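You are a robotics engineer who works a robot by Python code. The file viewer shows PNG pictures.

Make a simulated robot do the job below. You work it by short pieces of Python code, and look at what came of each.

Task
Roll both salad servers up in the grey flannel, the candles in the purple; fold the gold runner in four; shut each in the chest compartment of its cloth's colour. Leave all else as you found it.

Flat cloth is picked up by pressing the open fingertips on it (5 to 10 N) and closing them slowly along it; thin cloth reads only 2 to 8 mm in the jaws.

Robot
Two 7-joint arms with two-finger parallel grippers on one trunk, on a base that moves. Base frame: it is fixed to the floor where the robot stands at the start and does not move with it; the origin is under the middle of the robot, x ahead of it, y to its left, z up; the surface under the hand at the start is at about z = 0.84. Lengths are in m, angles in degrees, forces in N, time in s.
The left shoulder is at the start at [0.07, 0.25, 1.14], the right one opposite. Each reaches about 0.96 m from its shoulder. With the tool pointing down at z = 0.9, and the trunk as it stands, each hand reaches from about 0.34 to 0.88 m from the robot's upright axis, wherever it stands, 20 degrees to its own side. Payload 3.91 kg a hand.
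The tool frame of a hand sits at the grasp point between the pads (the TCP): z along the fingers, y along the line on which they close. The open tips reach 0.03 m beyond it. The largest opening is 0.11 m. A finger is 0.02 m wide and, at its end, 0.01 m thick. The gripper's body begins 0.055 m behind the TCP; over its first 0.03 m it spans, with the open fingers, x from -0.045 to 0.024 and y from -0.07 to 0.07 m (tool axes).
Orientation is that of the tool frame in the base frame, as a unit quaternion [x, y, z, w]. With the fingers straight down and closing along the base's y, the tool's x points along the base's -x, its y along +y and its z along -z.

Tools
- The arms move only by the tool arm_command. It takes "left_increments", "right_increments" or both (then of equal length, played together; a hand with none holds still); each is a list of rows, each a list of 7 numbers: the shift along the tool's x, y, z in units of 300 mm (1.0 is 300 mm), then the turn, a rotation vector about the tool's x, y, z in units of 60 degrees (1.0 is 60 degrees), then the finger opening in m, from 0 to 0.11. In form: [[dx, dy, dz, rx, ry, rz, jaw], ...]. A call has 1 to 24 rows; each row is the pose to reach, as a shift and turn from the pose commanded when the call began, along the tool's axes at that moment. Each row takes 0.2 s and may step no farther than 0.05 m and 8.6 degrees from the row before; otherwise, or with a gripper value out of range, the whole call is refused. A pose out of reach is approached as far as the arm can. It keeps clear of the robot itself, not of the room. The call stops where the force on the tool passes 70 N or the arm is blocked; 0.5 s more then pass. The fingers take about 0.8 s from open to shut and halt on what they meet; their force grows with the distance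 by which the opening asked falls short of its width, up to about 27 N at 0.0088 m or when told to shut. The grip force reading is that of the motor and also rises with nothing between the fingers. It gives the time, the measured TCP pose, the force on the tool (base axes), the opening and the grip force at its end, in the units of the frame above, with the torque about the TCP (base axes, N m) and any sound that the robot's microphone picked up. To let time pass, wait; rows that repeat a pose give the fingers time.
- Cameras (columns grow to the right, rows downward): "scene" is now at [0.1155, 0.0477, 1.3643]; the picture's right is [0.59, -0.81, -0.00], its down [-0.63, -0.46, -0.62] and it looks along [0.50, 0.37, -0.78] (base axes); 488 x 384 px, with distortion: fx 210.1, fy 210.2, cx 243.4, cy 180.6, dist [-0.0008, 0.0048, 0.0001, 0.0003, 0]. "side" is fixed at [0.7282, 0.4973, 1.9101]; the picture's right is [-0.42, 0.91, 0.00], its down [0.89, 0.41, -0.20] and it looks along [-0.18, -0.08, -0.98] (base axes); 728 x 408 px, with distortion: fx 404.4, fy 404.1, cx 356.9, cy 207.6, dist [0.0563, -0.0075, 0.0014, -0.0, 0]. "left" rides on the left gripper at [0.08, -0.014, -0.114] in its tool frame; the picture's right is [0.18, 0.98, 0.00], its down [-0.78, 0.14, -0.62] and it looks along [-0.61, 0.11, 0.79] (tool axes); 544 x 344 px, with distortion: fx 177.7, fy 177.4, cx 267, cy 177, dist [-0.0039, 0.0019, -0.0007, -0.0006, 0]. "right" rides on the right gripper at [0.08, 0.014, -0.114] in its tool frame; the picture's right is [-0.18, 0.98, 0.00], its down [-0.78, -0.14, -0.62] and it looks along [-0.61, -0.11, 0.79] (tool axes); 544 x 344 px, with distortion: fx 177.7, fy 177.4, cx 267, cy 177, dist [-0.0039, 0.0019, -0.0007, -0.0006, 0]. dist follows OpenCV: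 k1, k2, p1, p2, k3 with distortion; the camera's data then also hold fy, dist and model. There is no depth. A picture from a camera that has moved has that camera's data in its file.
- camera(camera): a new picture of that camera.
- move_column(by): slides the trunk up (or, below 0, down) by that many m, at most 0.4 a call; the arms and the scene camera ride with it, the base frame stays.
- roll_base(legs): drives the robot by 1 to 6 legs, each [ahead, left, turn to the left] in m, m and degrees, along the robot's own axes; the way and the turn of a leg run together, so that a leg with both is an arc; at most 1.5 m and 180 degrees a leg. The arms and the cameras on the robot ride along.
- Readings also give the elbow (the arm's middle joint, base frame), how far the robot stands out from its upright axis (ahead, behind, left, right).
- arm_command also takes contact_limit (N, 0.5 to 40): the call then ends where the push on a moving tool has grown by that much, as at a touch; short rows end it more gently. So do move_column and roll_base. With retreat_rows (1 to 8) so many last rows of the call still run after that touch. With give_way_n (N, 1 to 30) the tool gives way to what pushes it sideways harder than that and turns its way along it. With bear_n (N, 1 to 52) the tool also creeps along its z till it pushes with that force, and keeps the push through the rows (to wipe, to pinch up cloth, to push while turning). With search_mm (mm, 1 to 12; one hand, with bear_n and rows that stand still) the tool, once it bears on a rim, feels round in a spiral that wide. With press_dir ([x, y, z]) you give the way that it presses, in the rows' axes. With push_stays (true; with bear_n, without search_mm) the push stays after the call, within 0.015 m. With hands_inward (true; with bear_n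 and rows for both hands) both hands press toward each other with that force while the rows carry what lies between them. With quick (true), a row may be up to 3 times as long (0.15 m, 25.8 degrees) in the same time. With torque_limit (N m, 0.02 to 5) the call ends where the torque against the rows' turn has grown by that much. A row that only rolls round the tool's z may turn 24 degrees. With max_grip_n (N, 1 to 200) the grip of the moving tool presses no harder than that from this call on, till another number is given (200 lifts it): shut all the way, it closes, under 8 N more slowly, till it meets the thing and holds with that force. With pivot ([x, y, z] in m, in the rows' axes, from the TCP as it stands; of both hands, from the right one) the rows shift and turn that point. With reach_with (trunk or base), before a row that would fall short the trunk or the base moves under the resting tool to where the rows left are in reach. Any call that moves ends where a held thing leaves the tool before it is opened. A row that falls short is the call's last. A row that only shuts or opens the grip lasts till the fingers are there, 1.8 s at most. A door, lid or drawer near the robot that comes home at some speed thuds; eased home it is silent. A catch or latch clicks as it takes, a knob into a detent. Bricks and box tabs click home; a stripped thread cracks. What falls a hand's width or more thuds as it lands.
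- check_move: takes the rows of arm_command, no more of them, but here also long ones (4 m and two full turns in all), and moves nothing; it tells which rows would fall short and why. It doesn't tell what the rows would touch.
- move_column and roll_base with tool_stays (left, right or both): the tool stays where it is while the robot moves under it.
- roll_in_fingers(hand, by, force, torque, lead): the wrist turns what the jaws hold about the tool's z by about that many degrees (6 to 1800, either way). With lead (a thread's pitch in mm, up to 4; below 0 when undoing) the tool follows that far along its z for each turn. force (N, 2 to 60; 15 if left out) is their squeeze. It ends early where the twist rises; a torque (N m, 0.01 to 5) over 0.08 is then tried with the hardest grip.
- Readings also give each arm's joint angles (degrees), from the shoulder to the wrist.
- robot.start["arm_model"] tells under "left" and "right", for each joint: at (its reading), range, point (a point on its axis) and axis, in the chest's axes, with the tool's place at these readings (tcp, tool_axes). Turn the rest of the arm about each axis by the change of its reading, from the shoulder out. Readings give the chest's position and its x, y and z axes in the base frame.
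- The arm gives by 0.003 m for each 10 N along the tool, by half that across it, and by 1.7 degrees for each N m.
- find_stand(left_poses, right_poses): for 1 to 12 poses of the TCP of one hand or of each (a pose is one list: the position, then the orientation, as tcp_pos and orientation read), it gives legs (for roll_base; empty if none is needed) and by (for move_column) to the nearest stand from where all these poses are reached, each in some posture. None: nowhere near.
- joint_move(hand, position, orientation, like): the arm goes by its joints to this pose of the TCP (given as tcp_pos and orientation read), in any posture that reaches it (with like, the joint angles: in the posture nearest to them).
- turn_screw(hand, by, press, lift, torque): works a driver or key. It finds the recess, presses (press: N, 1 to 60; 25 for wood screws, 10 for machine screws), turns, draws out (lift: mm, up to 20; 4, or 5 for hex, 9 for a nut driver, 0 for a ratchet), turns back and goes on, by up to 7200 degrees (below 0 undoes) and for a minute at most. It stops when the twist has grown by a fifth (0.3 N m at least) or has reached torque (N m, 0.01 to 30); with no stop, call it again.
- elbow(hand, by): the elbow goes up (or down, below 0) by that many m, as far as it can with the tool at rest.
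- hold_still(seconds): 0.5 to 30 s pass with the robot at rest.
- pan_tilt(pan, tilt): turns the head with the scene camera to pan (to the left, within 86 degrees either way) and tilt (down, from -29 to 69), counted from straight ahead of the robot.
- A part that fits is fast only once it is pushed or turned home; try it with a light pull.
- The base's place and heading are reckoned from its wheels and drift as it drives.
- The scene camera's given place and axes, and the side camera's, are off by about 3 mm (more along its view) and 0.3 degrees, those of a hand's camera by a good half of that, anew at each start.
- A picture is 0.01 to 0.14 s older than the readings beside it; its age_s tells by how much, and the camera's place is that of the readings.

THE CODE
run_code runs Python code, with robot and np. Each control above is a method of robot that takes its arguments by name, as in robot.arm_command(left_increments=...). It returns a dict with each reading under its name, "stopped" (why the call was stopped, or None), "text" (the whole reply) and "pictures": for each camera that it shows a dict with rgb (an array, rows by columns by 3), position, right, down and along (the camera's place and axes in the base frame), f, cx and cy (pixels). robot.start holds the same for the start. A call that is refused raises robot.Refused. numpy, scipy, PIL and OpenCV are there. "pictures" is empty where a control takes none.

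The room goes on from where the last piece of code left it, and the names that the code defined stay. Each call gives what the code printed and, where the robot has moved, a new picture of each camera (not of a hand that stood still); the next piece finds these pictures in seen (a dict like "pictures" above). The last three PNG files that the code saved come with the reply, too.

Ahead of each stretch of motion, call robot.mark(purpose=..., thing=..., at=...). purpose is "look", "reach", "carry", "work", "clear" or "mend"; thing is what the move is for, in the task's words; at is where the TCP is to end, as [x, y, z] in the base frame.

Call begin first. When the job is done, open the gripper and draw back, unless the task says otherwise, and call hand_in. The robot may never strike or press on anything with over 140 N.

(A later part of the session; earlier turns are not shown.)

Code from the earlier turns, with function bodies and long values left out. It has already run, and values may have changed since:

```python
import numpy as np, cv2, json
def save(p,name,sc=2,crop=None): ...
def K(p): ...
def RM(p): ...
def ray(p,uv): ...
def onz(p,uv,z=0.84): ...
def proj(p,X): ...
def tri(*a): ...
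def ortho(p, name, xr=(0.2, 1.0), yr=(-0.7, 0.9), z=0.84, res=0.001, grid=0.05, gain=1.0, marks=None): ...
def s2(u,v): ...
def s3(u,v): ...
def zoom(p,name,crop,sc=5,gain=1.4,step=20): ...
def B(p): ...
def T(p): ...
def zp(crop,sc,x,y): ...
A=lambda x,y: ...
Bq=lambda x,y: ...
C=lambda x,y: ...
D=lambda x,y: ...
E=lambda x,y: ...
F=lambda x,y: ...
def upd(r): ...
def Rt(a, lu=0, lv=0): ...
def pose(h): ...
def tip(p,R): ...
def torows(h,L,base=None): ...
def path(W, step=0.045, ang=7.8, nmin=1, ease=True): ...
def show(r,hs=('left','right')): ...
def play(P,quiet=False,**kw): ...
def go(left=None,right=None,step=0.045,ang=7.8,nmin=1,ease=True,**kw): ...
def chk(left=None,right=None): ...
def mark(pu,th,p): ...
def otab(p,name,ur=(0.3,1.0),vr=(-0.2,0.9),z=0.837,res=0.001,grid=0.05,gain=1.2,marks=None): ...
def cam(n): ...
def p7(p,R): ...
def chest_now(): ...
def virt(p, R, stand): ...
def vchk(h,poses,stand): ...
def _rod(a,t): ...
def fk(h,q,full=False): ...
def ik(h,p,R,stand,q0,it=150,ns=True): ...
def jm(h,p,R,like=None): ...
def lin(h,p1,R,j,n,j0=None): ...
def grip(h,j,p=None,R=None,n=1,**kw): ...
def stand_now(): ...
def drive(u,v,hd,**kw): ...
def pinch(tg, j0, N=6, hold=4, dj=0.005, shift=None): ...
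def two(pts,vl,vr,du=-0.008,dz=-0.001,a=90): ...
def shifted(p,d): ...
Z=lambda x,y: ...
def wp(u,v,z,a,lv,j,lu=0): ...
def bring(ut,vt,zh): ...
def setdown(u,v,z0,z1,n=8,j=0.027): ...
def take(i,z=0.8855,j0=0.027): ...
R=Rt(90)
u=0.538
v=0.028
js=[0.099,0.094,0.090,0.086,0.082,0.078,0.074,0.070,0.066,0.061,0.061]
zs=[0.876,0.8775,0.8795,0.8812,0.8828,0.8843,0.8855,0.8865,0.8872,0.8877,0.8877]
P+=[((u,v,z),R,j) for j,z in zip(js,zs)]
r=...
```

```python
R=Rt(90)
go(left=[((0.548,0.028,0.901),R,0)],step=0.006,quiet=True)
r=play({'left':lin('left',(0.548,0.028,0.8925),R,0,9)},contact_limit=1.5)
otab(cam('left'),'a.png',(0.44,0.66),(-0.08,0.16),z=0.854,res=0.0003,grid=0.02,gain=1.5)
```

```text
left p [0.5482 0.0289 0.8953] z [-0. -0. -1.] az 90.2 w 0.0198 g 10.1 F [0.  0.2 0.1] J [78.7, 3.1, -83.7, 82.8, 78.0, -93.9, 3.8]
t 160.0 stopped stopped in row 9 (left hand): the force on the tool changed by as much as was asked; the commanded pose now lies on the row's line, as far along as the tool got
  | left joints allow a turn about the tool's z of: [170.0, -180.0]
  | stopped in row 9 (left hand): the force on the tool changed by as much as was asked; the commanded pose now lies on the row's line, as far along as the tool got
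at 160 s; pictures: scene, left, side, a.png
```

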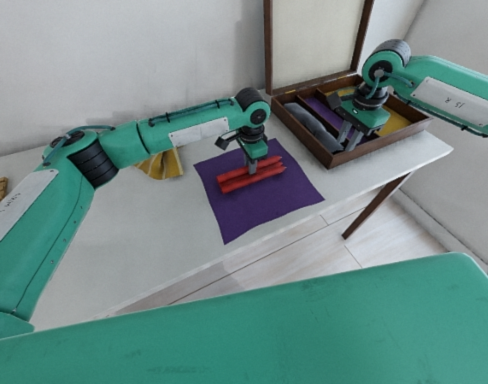

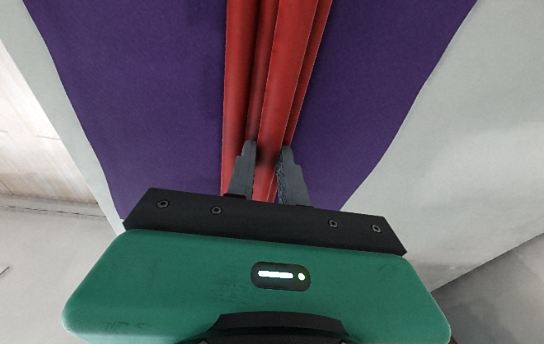

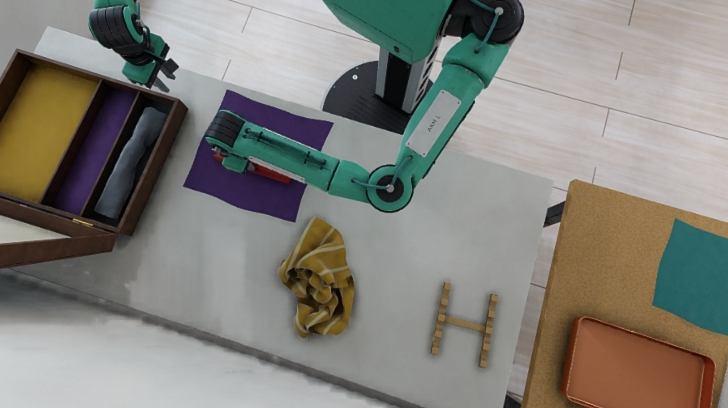

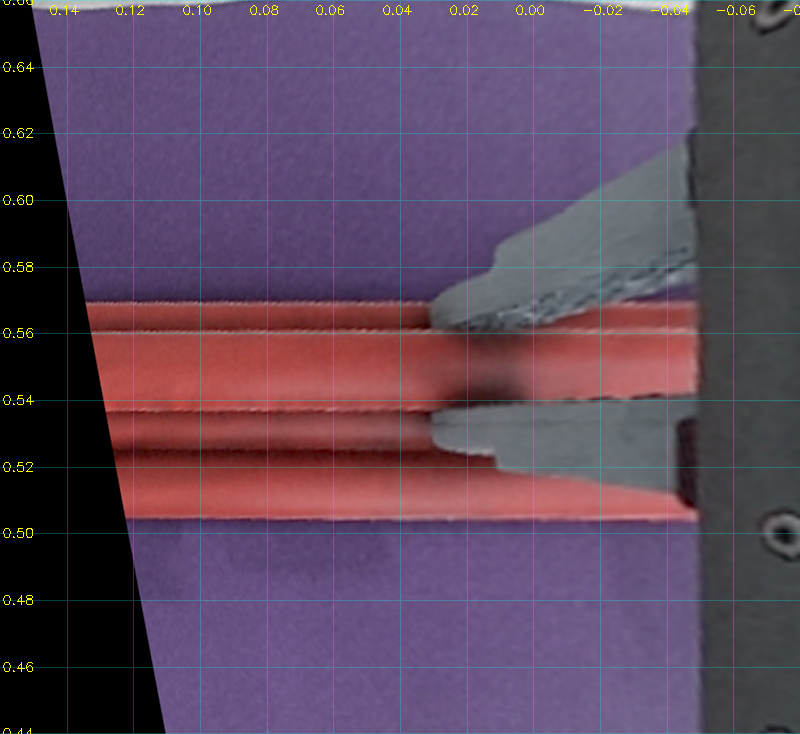

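```python
Rw=[wp(0.41,-0.10,0.93,90,0,0.026,lu=-5),wp(0.395,0.0,0.88,90,0,0.026,lu=-10),wp(0.395,0.02,0.852,90,0,0.026,lu=-10)]
c=chk(right=Rw)
if 'every row' in c['text']:
    mark('reach','candles (guard)',Rw[-1][0])
    r=go(right=Rw,step=0.03)
    mark('clear','candle',(0.548,0.028,0.92))
    p=pose('left')[0]
    r=play({'left':[((0.548,0.0285,p[2]+0.0003),Rt(90),0.025),((0.548,0.0285,p[2]+0.002),Rt(90),0.028),((0.548,0.0285,p[2]+0.008),Rt(90),0.028),((0.548,0.0285,p[2]+0.018),Rt(90),0.028)]})
    otab(cam('left'),'a.png',(0.44,0.66),(-0.08,0.16),z=0.854,res=0.0003,grid=0.02,gain=1.5)
    otab(cam('right'),'b.png',(0.33,0.72),(-0.16,0.22),z=0.843,res=0.0005,grid=0.02,gain=1.5)
```

```text
every row is in reach
right p [0.3902 0.0211 0.8825] z [ 0.17 -0.   -0.98] az 90.1 w 0.0266 g 0.0 F [-0.1  0.6 -0.1] J [70.7, 47.7, -83.2, 136.8, -114.3, 91.4, -17.8]
t 163.1 stopped None
  | right joints allow a turn about the tool's z of: [200.0, -160.0]
left p [0.5481 0.0285 0.9132] z [ 0.01  0.   -1.  ] az 89.6 w 0.0277 g 0.1 F [ 0.2 -0.   0.1] J [80.1, 2.8, -82.9, 83.2, 78.7, -95.5, 3.9]
t 164.5 stopped None
  | left joints allow a turn about the tool's z of: [170.0, -170.0]
at 164 s; pictures: scene, right, left, side, a.png, b.png
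```

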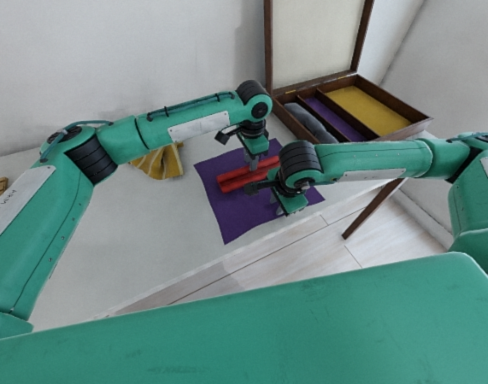

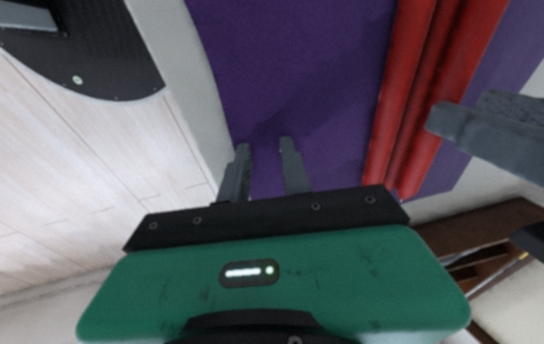

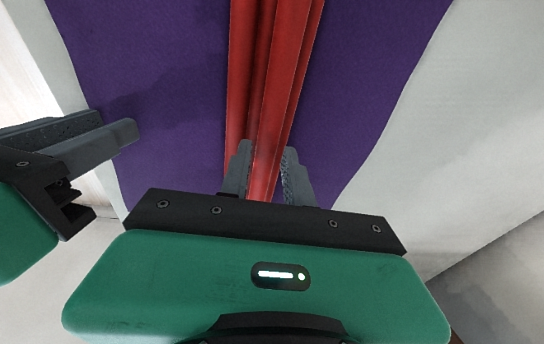

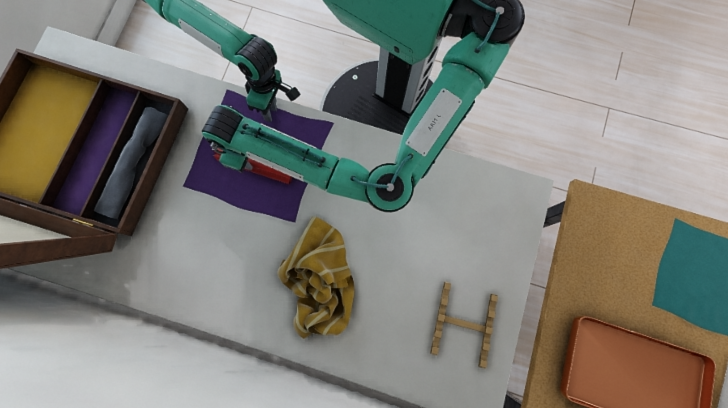

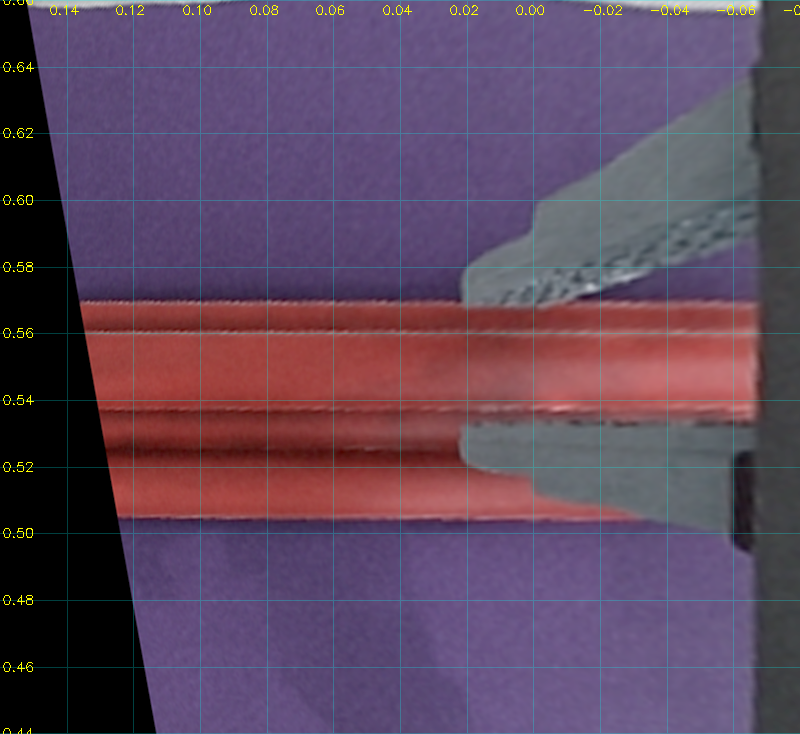

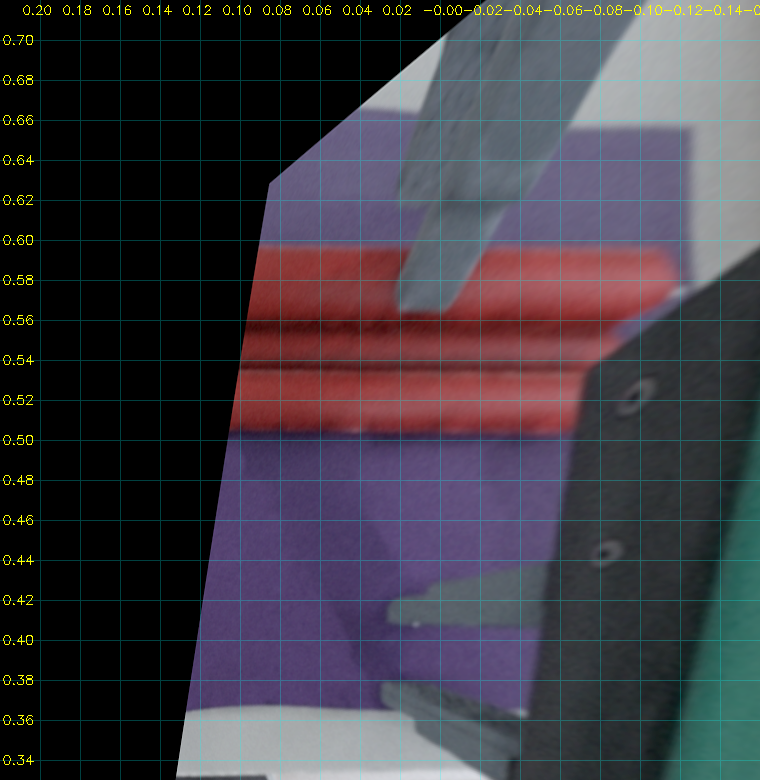

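```python
R=Rt(90)
Lw=[((0.56,0.06,0.945),R,0.025),((0.60,0.115,0.945),R,0.025),((0.642,0.122,0.92),R,0.025),((0.6475,0.122,0.882),R,0.025)]
Rw=[((0.40,-0.04,0.93),Rt(90,-5),0.025),((0.50,-0.075,0.95),R,0.025),((0.62,-0.072,0.93),R,0.025),((0.638,-0.071,0.882),R,0.025)]
c=chk(left=Lw,right=Rw)
if 'every row' in c['text']:
    mark('reach','purple flannel',(0.638,-0.071,0.873))
    r=go(left=Lw,right=Rw,step=0.03)
    otab(cam('left'),'a.png',(0.48,0.72),(-0.04,0.26),z=0.843,res=0.0004,grid=0.02,gain=1.4)
    otab(cam('right'),'b.png',(0.48,0.72),(-0.22,0.08),z=0.843,res=0.0004,grid=0.02,gain=1.4)
```

```text
every row is in reach
left p [0.647  0.1218 0.8816] z [-0.  0. -1.] az 90.2 w 0.0247 g 0.1 F [-0.  -0.2  0.1] J [77.8, 15.1, -82.2, 81.4, 77.6, -92.6, -9.6]
right p [ 0.638  -0.0709  0.8811] z [-0.    0.01 -1.  ] az 89.9 w 0.0266 g 0.0 F [-0.2  0.2  0. ] J [77.6, 32.6, -80.6, 82.8, -100.6, 90.9, -55.8]
t 168.4 stopped None
  | left joints allow a turn about the tool's z of: [160.0, -190.0]
  | right joints allow a turn about the tool's z of: [230.0, -110.0]
at 168 s; pictures: scene, right, left, side, a.png, b.png
```

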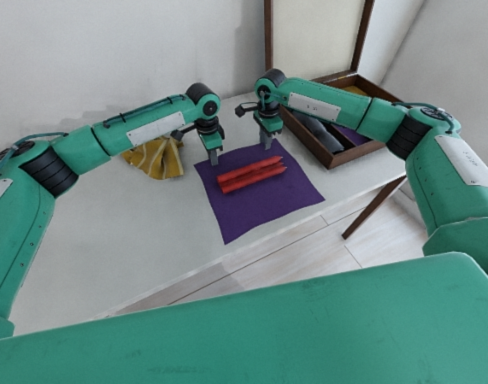

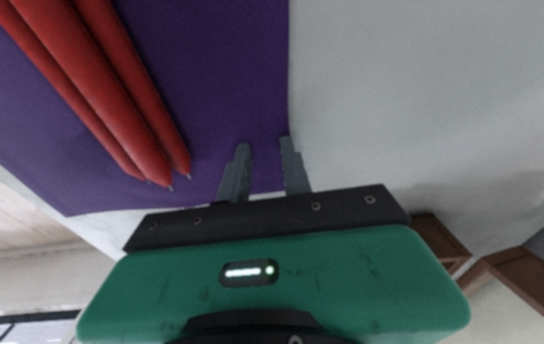

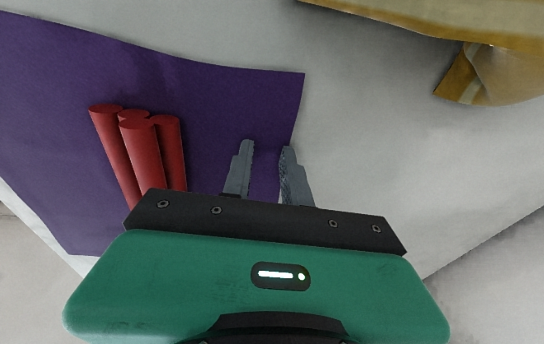

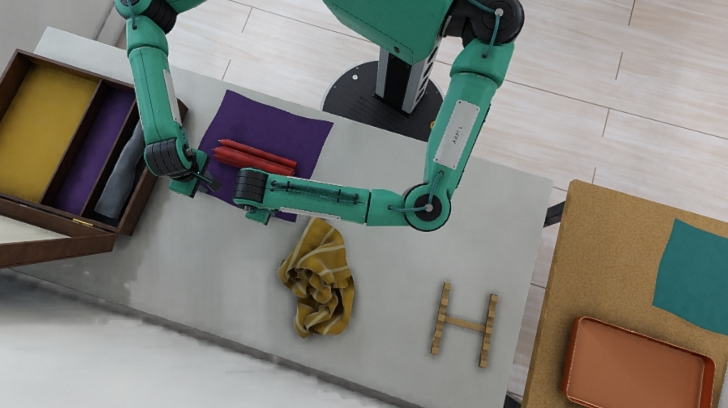

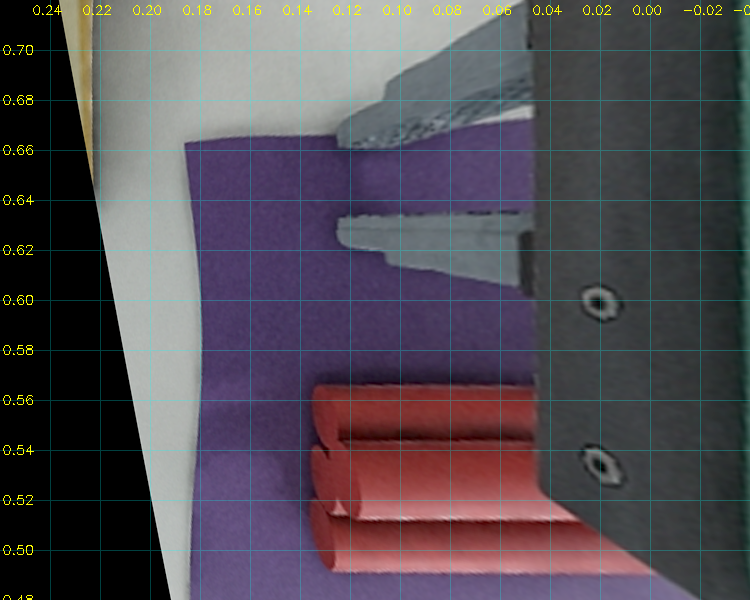

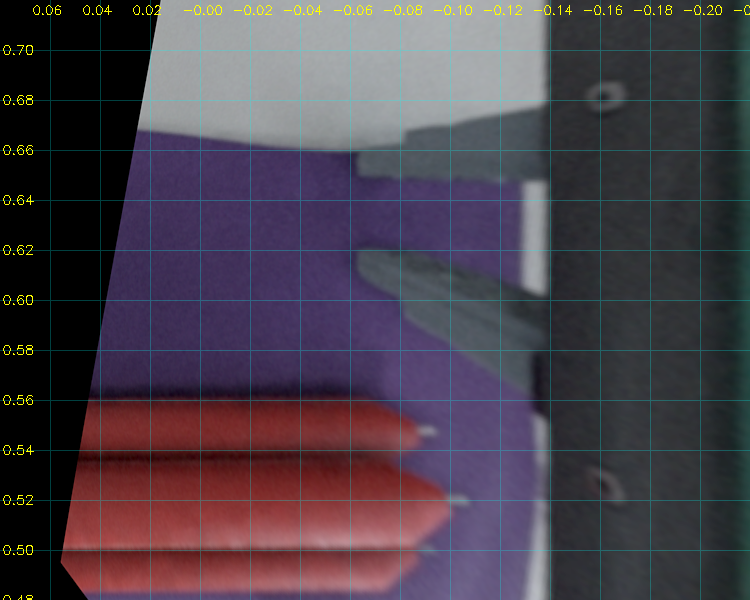

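```python
def pinch(tg,j0,N=6,hold=3,dj=0.0045,shift=None):
    js=list(np.arange(j0-dj,0.0035,-dj))+[0.0]
    P={}
    for h,(p,R) in tg.items():
        p=np.array(p,float);s=np.array(shift[h]) if shift else np.zeros(3);L=[(p,R,j0)]*hold
        for j in js: L.append((p+s*min(1,(j0-j+0.7*dj)/j0),R,j))
        L+=[L[-1]]*2;P[h]=L
    return play(P,bear_n=N,max_grip_n=200)
r=go(left=[((0.647,0.122,0.8765),R,0.025)],right=[((0.640,-0.071,0.876),R,0.025)],step=0.006,quiet=True)
mark('work','purple flannel',(0.63,-0.071,0.873))
r=pinch({'left':((0.647,0.122,0.8745),R),'right':((0.640,-0.071,0.874),R)},0.025,shift={'left':(-0.0105,0,0),'right':(-0.0105,0,0)})
zoom(cam('left'),'a.png',(80,20,400,220),3,1.5,20)
zoom(cam('right'),'b.png',(80,20,400,220),3,1.7,20)
```

```text
left p [0.6363 0.1216 0.8741] z [ 0. -0. -1.] az 90.0 w 0.0023 g 20.7 F [ 1.5 -0.3  5.8] J [76.9, 15.3, -82.4, 83.3, 76.6, -92.2, -8.1]
right p [ 0.6299 -0.0702  0.8738] z [ 0.01  0.   -1.  ] az 90.0 w 0.0023 g 16.9 F [1.8 0.8 6. ] J [76.8, 33.7, -80.8, 84.8, -101.4, 90.0, -54.9]
t 171.3 stopped None
  | left joints allow a turn about the tool's z of: [160.0, -190.0]
  | right joints allow a turn about the tool's z of: [230.0, -110.0]
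at 171 s; pictures: scene, right, left, side, a.png, b.png
```

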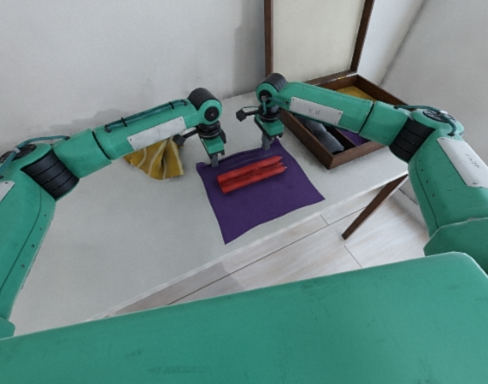

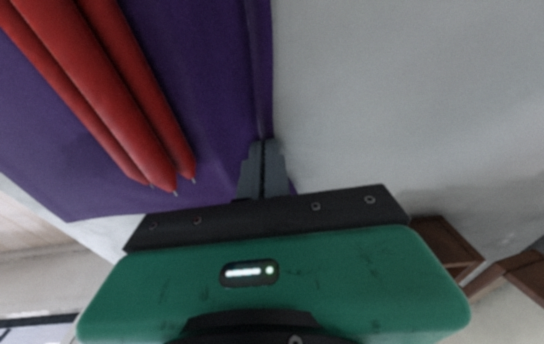

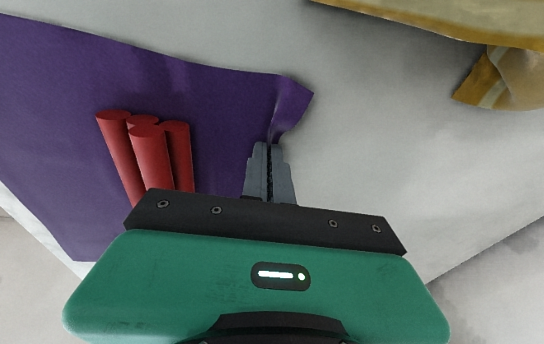

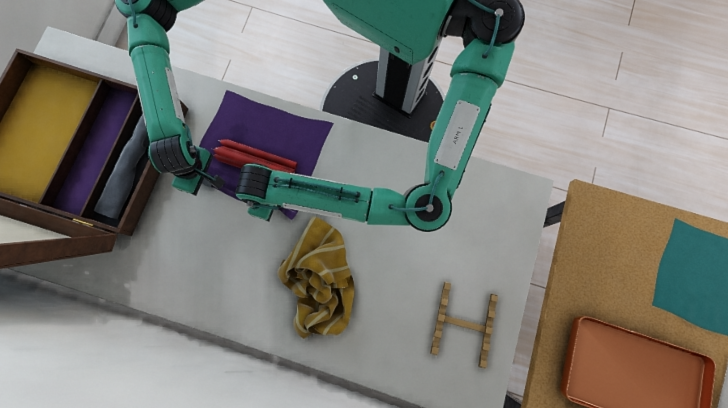

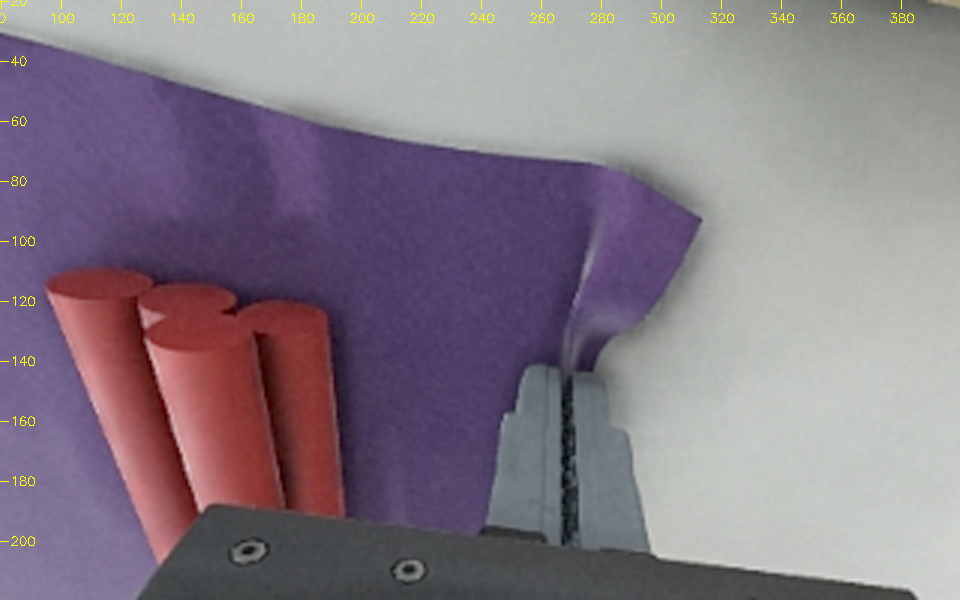

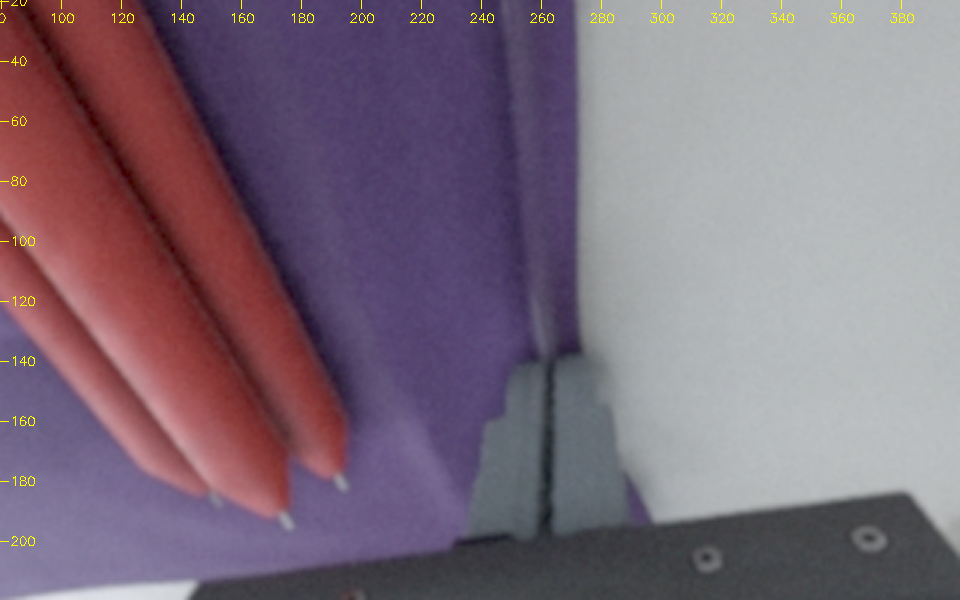

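```python
def invol(L,phis):
    r=0.0115;A_=np.array([0.558,0.854]);D_=np.array([0.547,0.872]);out=[]
    for ph in phis:
        f=np.radians(ph);c,l=(A_,L-r*f) if ph<=120 else (D_,L-r*f-0.021)
        out.append(c+r*np.array([np.sin(f),-np.cos(f)])+l*np.array([np.cos(f),np.sin(f)]))
    return out
ph=[20,45,70,95,120,150,178];le=[-2,-6,-12,-18,-24,-30,-34]
pts=[(q[0],q[1],l,0) for q,l in zip(invol(0.075,ph),le)]
print(np.round(pts,4))
W=two(pts,0.122,-0.071,du=-0.0065,dz=0)
c=chk(**W)
if 'every row' in c['text']:
    mark('work','purple flannel',W['right'][-1][0])
    r=go(**W,step=0.012,ang=4)
    zoom(cam('left'),'a.png',(120,20,400,220),4,1.5,20)
    zoom(cam('right'),'b.png',(120,0,400,220),4,1.7,20)
    OFF=np.array([0.001,-0.006,0.004])
    otab(shifted(cam('side'),OFF),'c.png',(0.33,0.7),(-0.2,0.24),z=0.86,res=0.0005,grid=0.02,gain=1.6)
```

```text
[[  0.6286   0.8675  -2.       0.    ]
 [  0.6128   0.8925  -6.       0.    ]
 [  0.5897   0.9073 -12.       0.    ]
 [  0.5646   0.9107 -18.       0.    ]
 [  0.5425   0.9038 -24.       0.    ]
 [  0.5321   0.8939 -30.       0.    ]
 [  0.5291   0.8841 -34.       0.    ]]
every row is in reach
left p [0.5125 0.1215 0.9058] z [ 0.56  0.   -0.83] az 89.9 w 0.0023 g 20.5 F [-0.2 -1.9  0.1] J [82.3, 11.3, -95.0, 114.4, 50.2, -103.2, 25.7]
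right p [ 0.5047 -0.0716  0.9079] z [ 0.55 -0.   -0.83] az 90.1 w 0.0023 g 17.2 F [ 0.2  3.3 -0.7] J [68.8, 58.2, -78.3, 127.9, -130.5, 72.2, -32.8]
t 175.6 stopped None
  | left joints allow a turn about the tool's z of: [220.0, -160.0]
  | right joints allow a turn about the tool's z of: [260.0, -150.0]
at 176 s; pictures: scene, right, left, side, a.png, b.png, c.png
```

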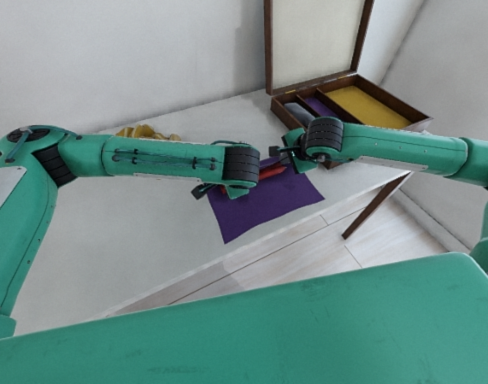

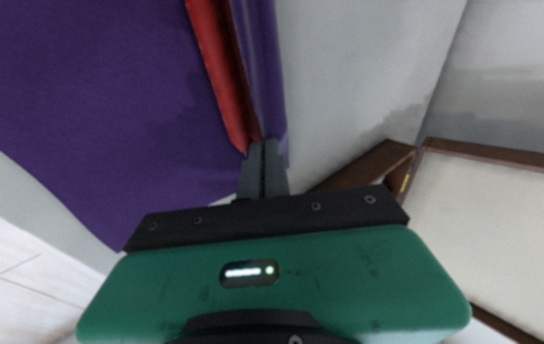

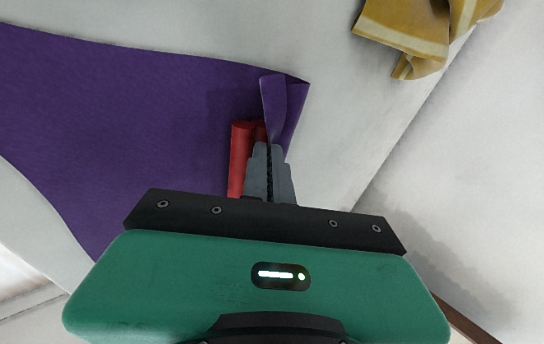

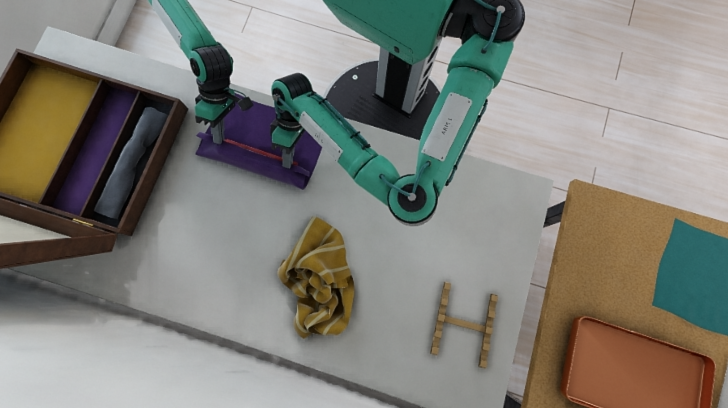

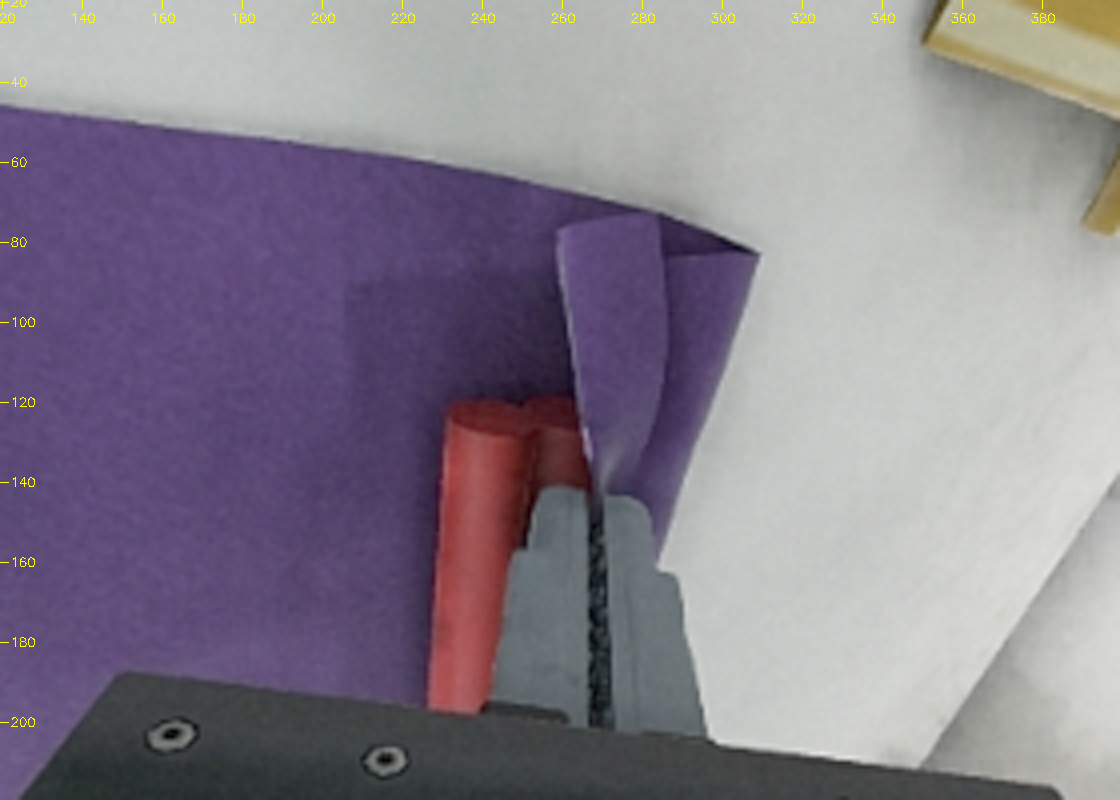

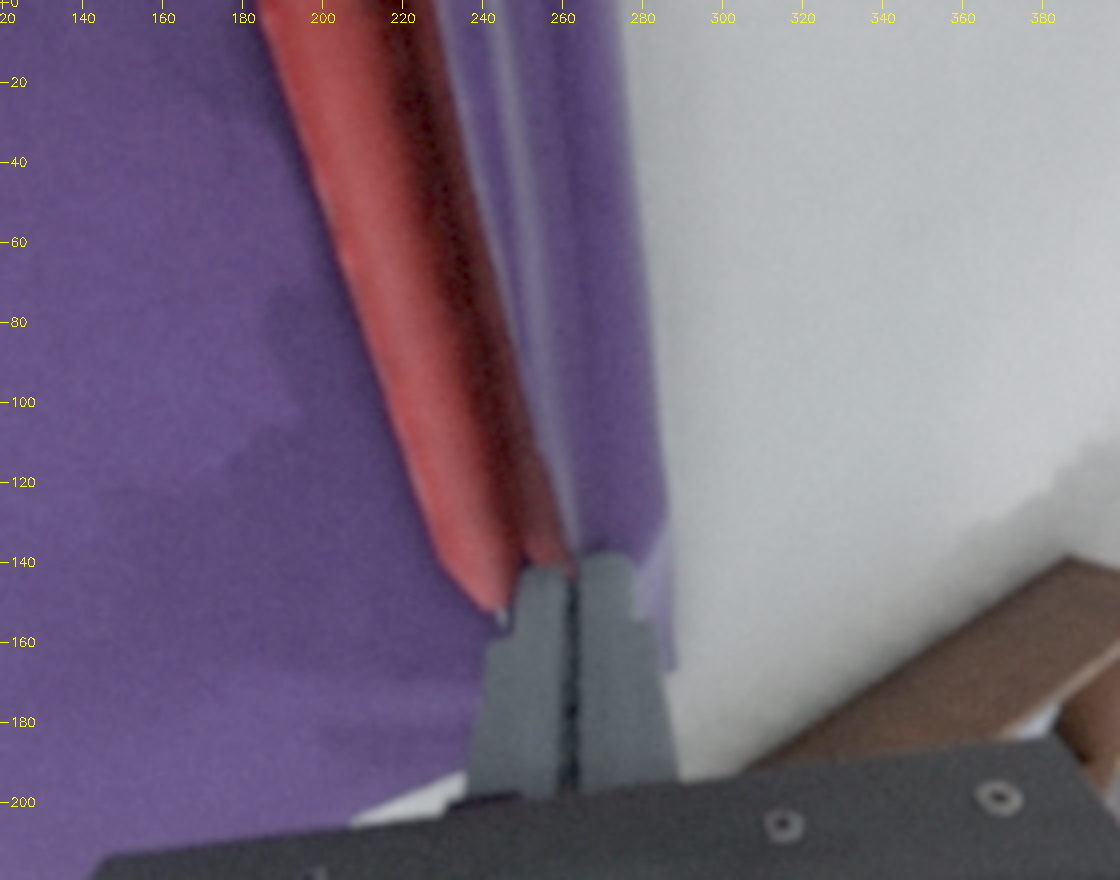

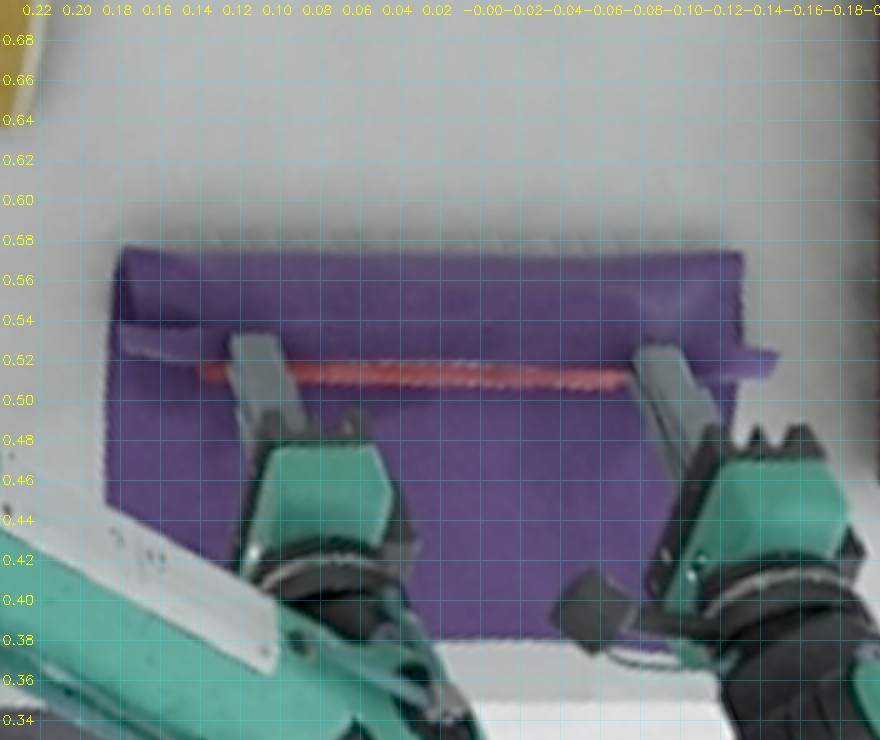

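```python
def two2(pts): return two(pts,0.1215,-0.0705,du=-0.0065,dz=0)
r=go(**two2([(0.5265,0.8825,-34,0)]),nmin=2,quiet=True)
mark('clear','purple flannel',(0.49,-0.07,0.91))
r=go(**two2([(0.525,0.883,-34,0.020)]),nmin=3,quiet=True)
mark('reach','purple flannel',(0.39,-0.07,0.874))
r=go(**two2([(0.505,0.888,-29,0.022),(0.45,0.882,-12,0.025),(0.392,0.853,0,0.025)]),step=0.025,ang=6)
otab(cam('left'),'a.png',(0.32,0.62),(-0.04,0.26),z=0.843,res=0.0004,grid=0.02,gain=1.5)
otab(cam('right'),'b.png',(0.32,0.62),(-0.22,0.08),z=0.843,res=0.0004,grid=0.02,gain=1.5)
otab(shifted(cam('side'),OFF),'c.png',(0.33,0.7),(-0.2,0.24),z=0.86,res=0.0005,grid=0.02,gain=1.6)
```

```text
left p [0.3915 0.1213 0.8833] z [-0.01 -0.01 -1.  ] az 90.4 w 0.0236 g 0.1 F [0.2 0.1 0.2] J [73.9, 10.5, -86.6, 116.1, 75.8, -96.8, 29.5]
right p [ 0.3849 -0.0697  0.883 ] z [ 0.01 -0.   -1.  ] az 90.0 w 0.0236 g 0.0 F [ 0.1  0.4 -0.1] J [70.9, 59.9, -80.6, 130.9, -102.6, 90.6, -34.9]
t 180.2 stopped None
  | left joints allow a turn about the tool's z of: [200.0, -150.0]
  | right joints allow a turn about the tool's z of: [210.0, -130.0]
at 180 s; pictures: scene, right, left, side, a.png, b.png, c.png
```

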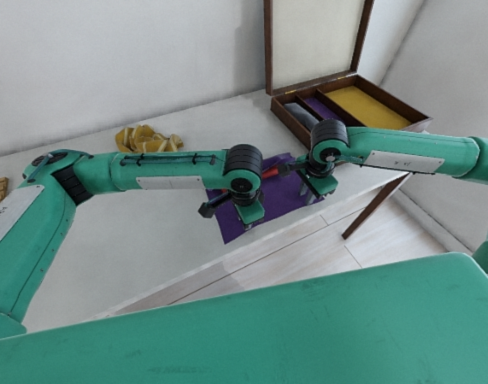

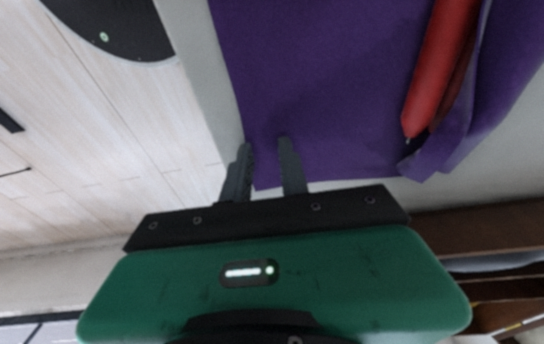

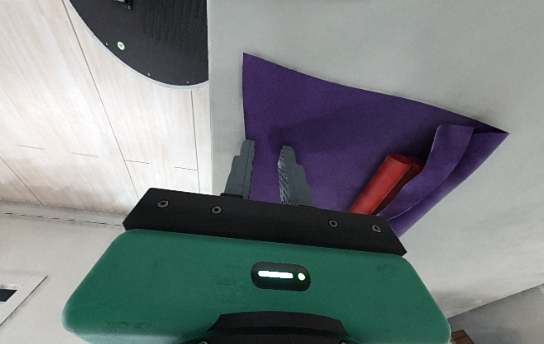

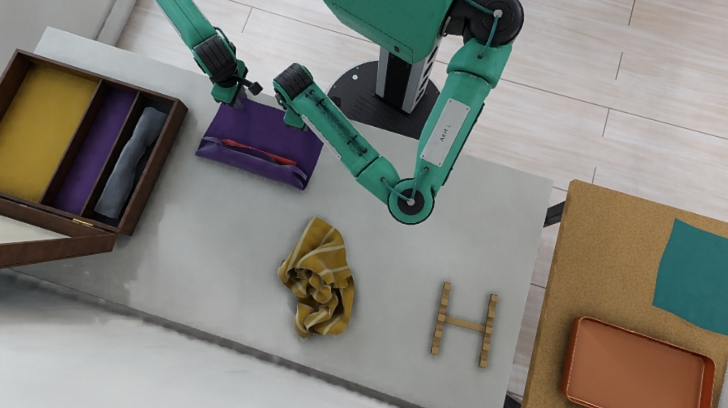

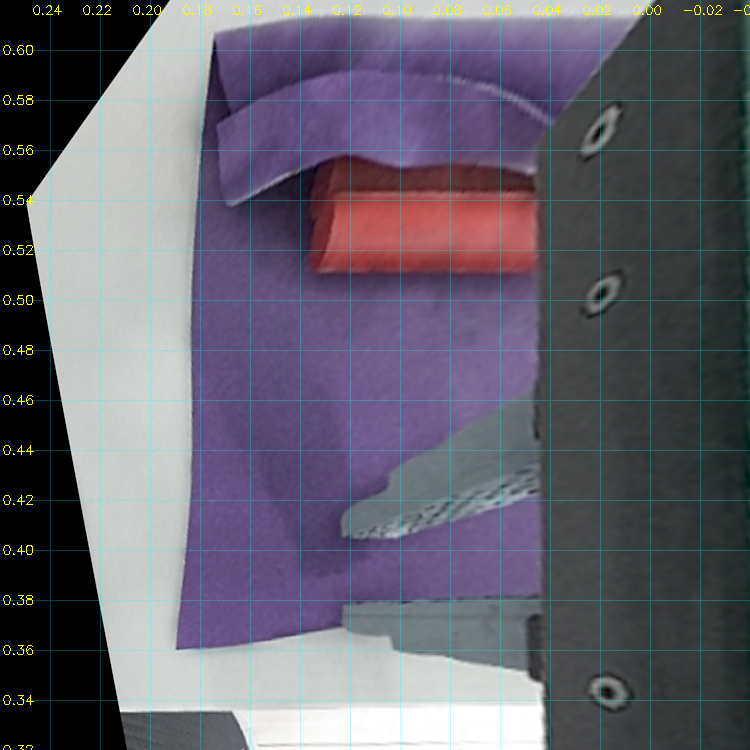

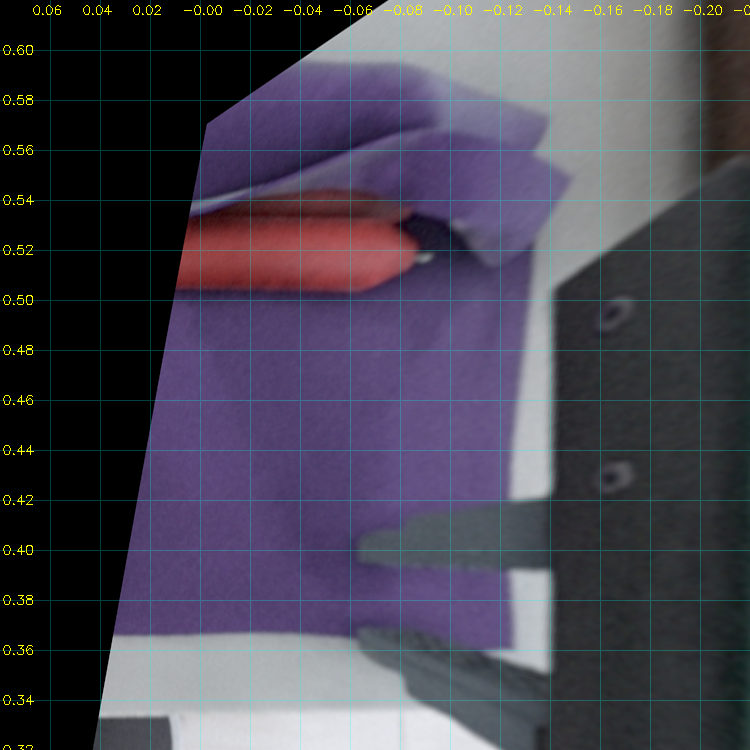

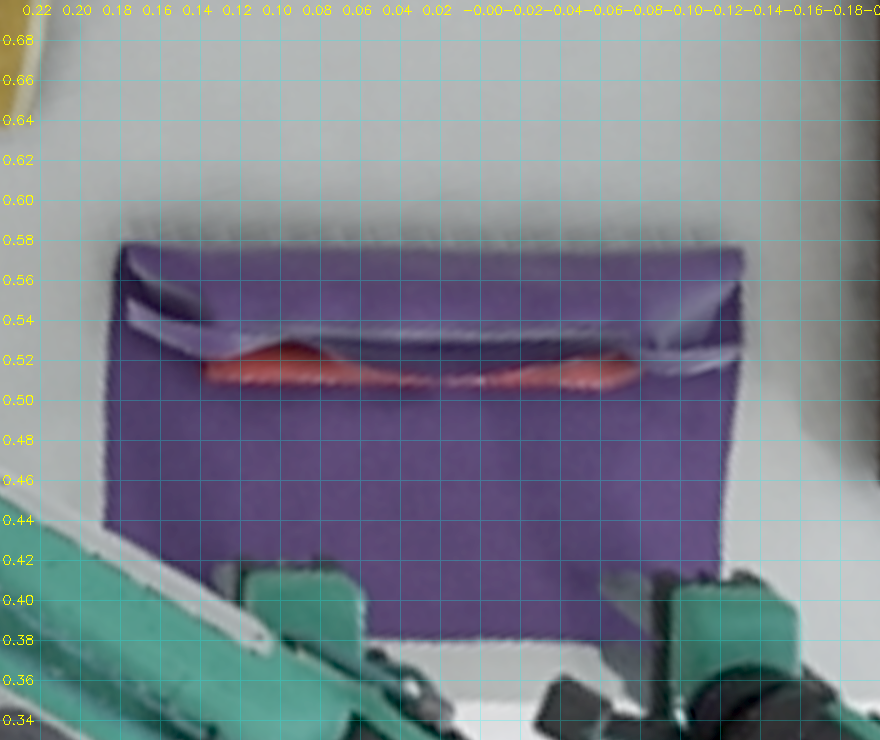

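```python
R=Rt(90)
r=go(left=[((0.3895,0.1215,0.8765),R,0.025)],right=[((0.385,-0.0705,0.876),R,0.025)],step=0.006,quiet=True)
mark('work','purple flannel',(0.395,-0.07,0.873))
r=pinch({'left':((0.3895,0.1215,0.874),R),'right':((0.385,-0.0705,0.874),R)},0.025,shift={'left':(0.0105,0,0),'right':(0.0105,0,0)})
zoom(cam('left'),'a.png',(180,20,520,240),3,1.5,20)
zoom(cam('right'),'b.png',(180,0,520,220),3,1.7,20)
def invol2(L,phis):
    r=0.0128;C_=np.array([0.5158,0.8545]);D_=np.array([0.547,0.8725]);out=[]
    for ph in phis:
        f=np.radians(ph);c,l=(C_,L-r*f) if ph<=150 else (D_,L-r*f-0.036)
        out.append(c+r*np.array([-np.sin(f),-np.cos(f)])+l*np.array([-np.cos(f),np.sin(f)]))
    return out
ph=[15,35,60,85,110,135,160,185,208];le=[0,0,0,2,5,9,14,20,25]
pts=[(q[0],q[1],l,0) for q,l in zip(invol2(0.115,ph),le)]
print(np.round(pts,4))
W=two(pts,0.1205,-0.0695,du=-0.0055,dz=0)
c=chk(**W)
```

```text
left p [0.4005 0.1216 0.8733] z [-0.  0. -1.] az 89.8 w 0.0023 g 23.5 F [-1.8  0.2  5.8] J [73.5, 11.1, -87.4, 114.7, 74.9, -96.1, 27.2]
right p [ 0.3956 -0.0702  0.873 ] z [-0.01  0.01 -1.  ] az 89.9 w 0.0023 g 21.4 F [-1.9  0.5  5.6] J [70.1, 58.7, -80.8, 128.1, -102.6, 89.9, -36.4]
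t 183.2 stopped None
  | left joints allow a turn about the tool's z of: [200.0, -150.0]
  | right joints allow a turn about the tool's z of: [210.0, -130.0]
[[ 0.4046  0.871   0.      0.    ]
 [ 0.4207  0.9055  0.      0.    ]
 [ 0.4539  0.9361  0.      0.    ]
 [ 0.4947  0.949   2.      0.    ]
 [ 0.5347  0.9439  5.      0.    ]
 [ 0.5667  0.9235  9.      0.    ]
 [ 0.5833  0.8993 14.      0.    ]
 [ 0.5856  0.882  20.      0.    ]
 [ 0.5817  0.8685 25.      0.    ]]
every row is in reach
at 183 s; pictures: scene, right, left, side, a.png, b.png
```

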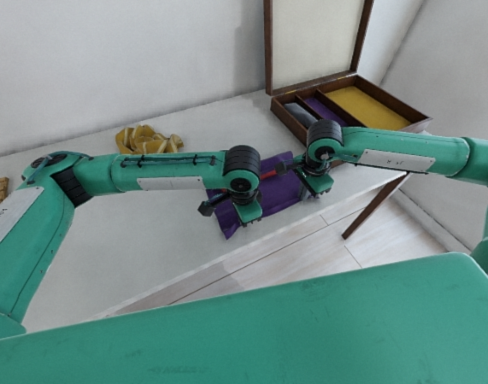

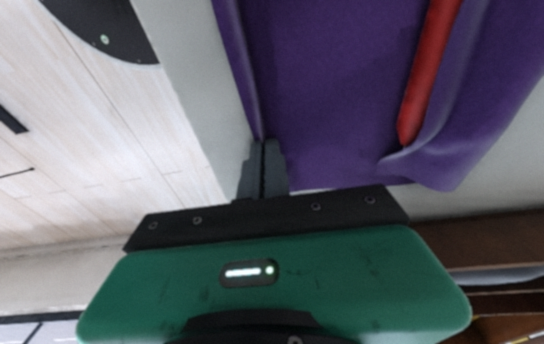

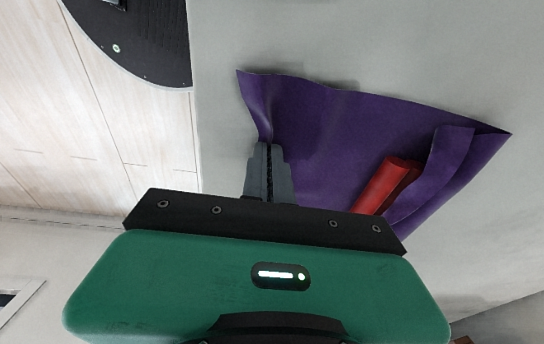

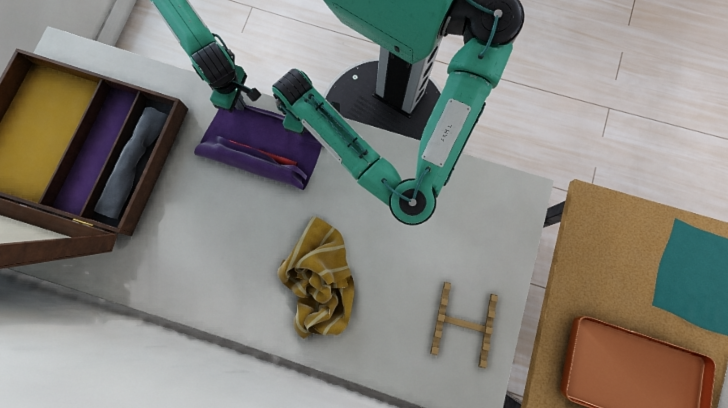

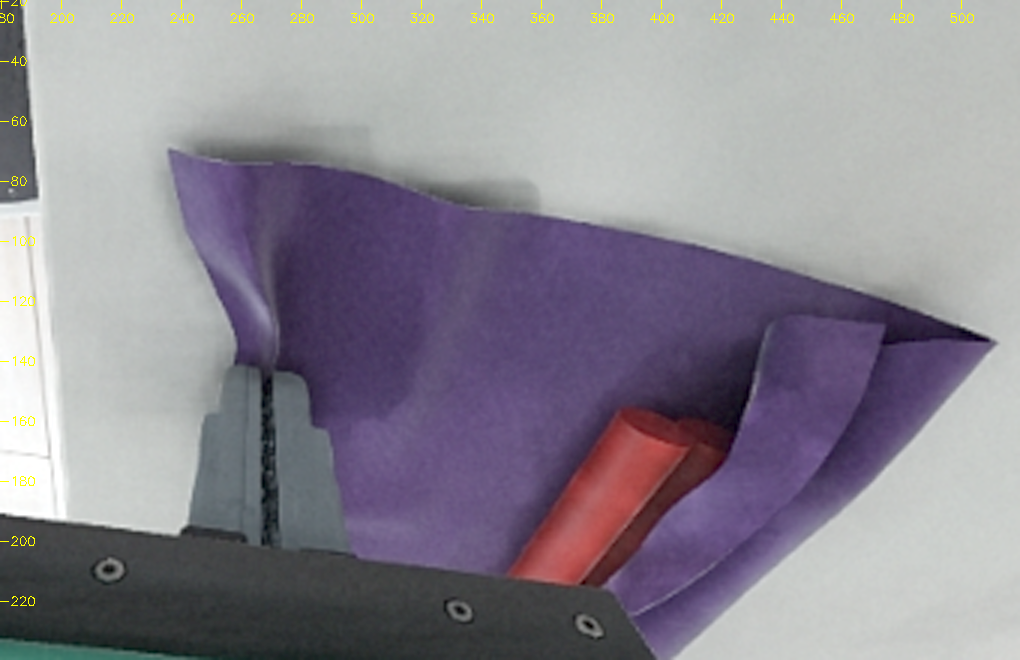

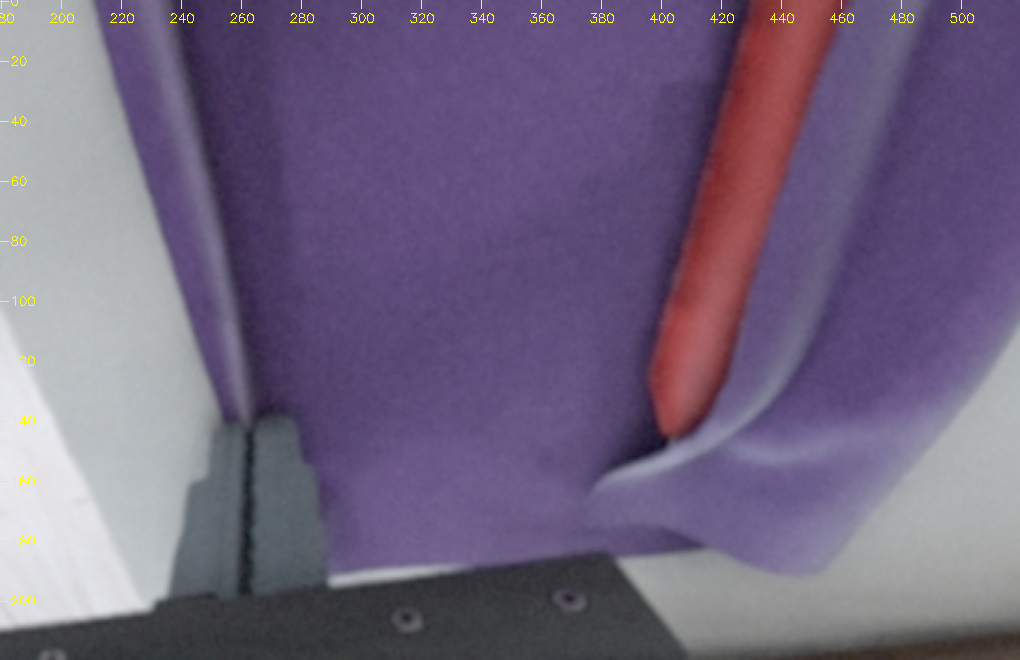

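```python
r=go(**W,step=0.018,ang=4)
zoom(cam('left'),'a.png',(120,20,400,220),4,1.5,20)
zoom(cam('right'),'b.png',(120,0,400,220),4,1.7,20)
zoom(cam('scene'),'c.png',(190,130,320,220),8,1.8,10)
```

```text
left p [0.5947 0.1208 0.8933] z [-0.42 -0.   -0.91] az 89.8 w 0.0023 g 23.7 F [-0.5  0.1  0.1] J [75.9, 13.7, -78.9, 75.9, 99.0, -99.4, -11.9]
right p [ 0.5895 -0.0693  0.8937] z [-0.42 -0.   -0.91] az 90.0 w 0.0023 g 20.9 F [-0.2 -0.8  1.2] J [85.9, 28.8, -94.0, 75.3, -79.4, 104.2, -57.2]
t 187.7 stopped None
  | left joints allow a turn about the tool's z of: [160.0, -190.0]
  | right joints allow a turn about the tool's z of: [230.0, -110.0]
at 188 s; pictures: scene, right, left, side, a.png, b.png, c.png
```

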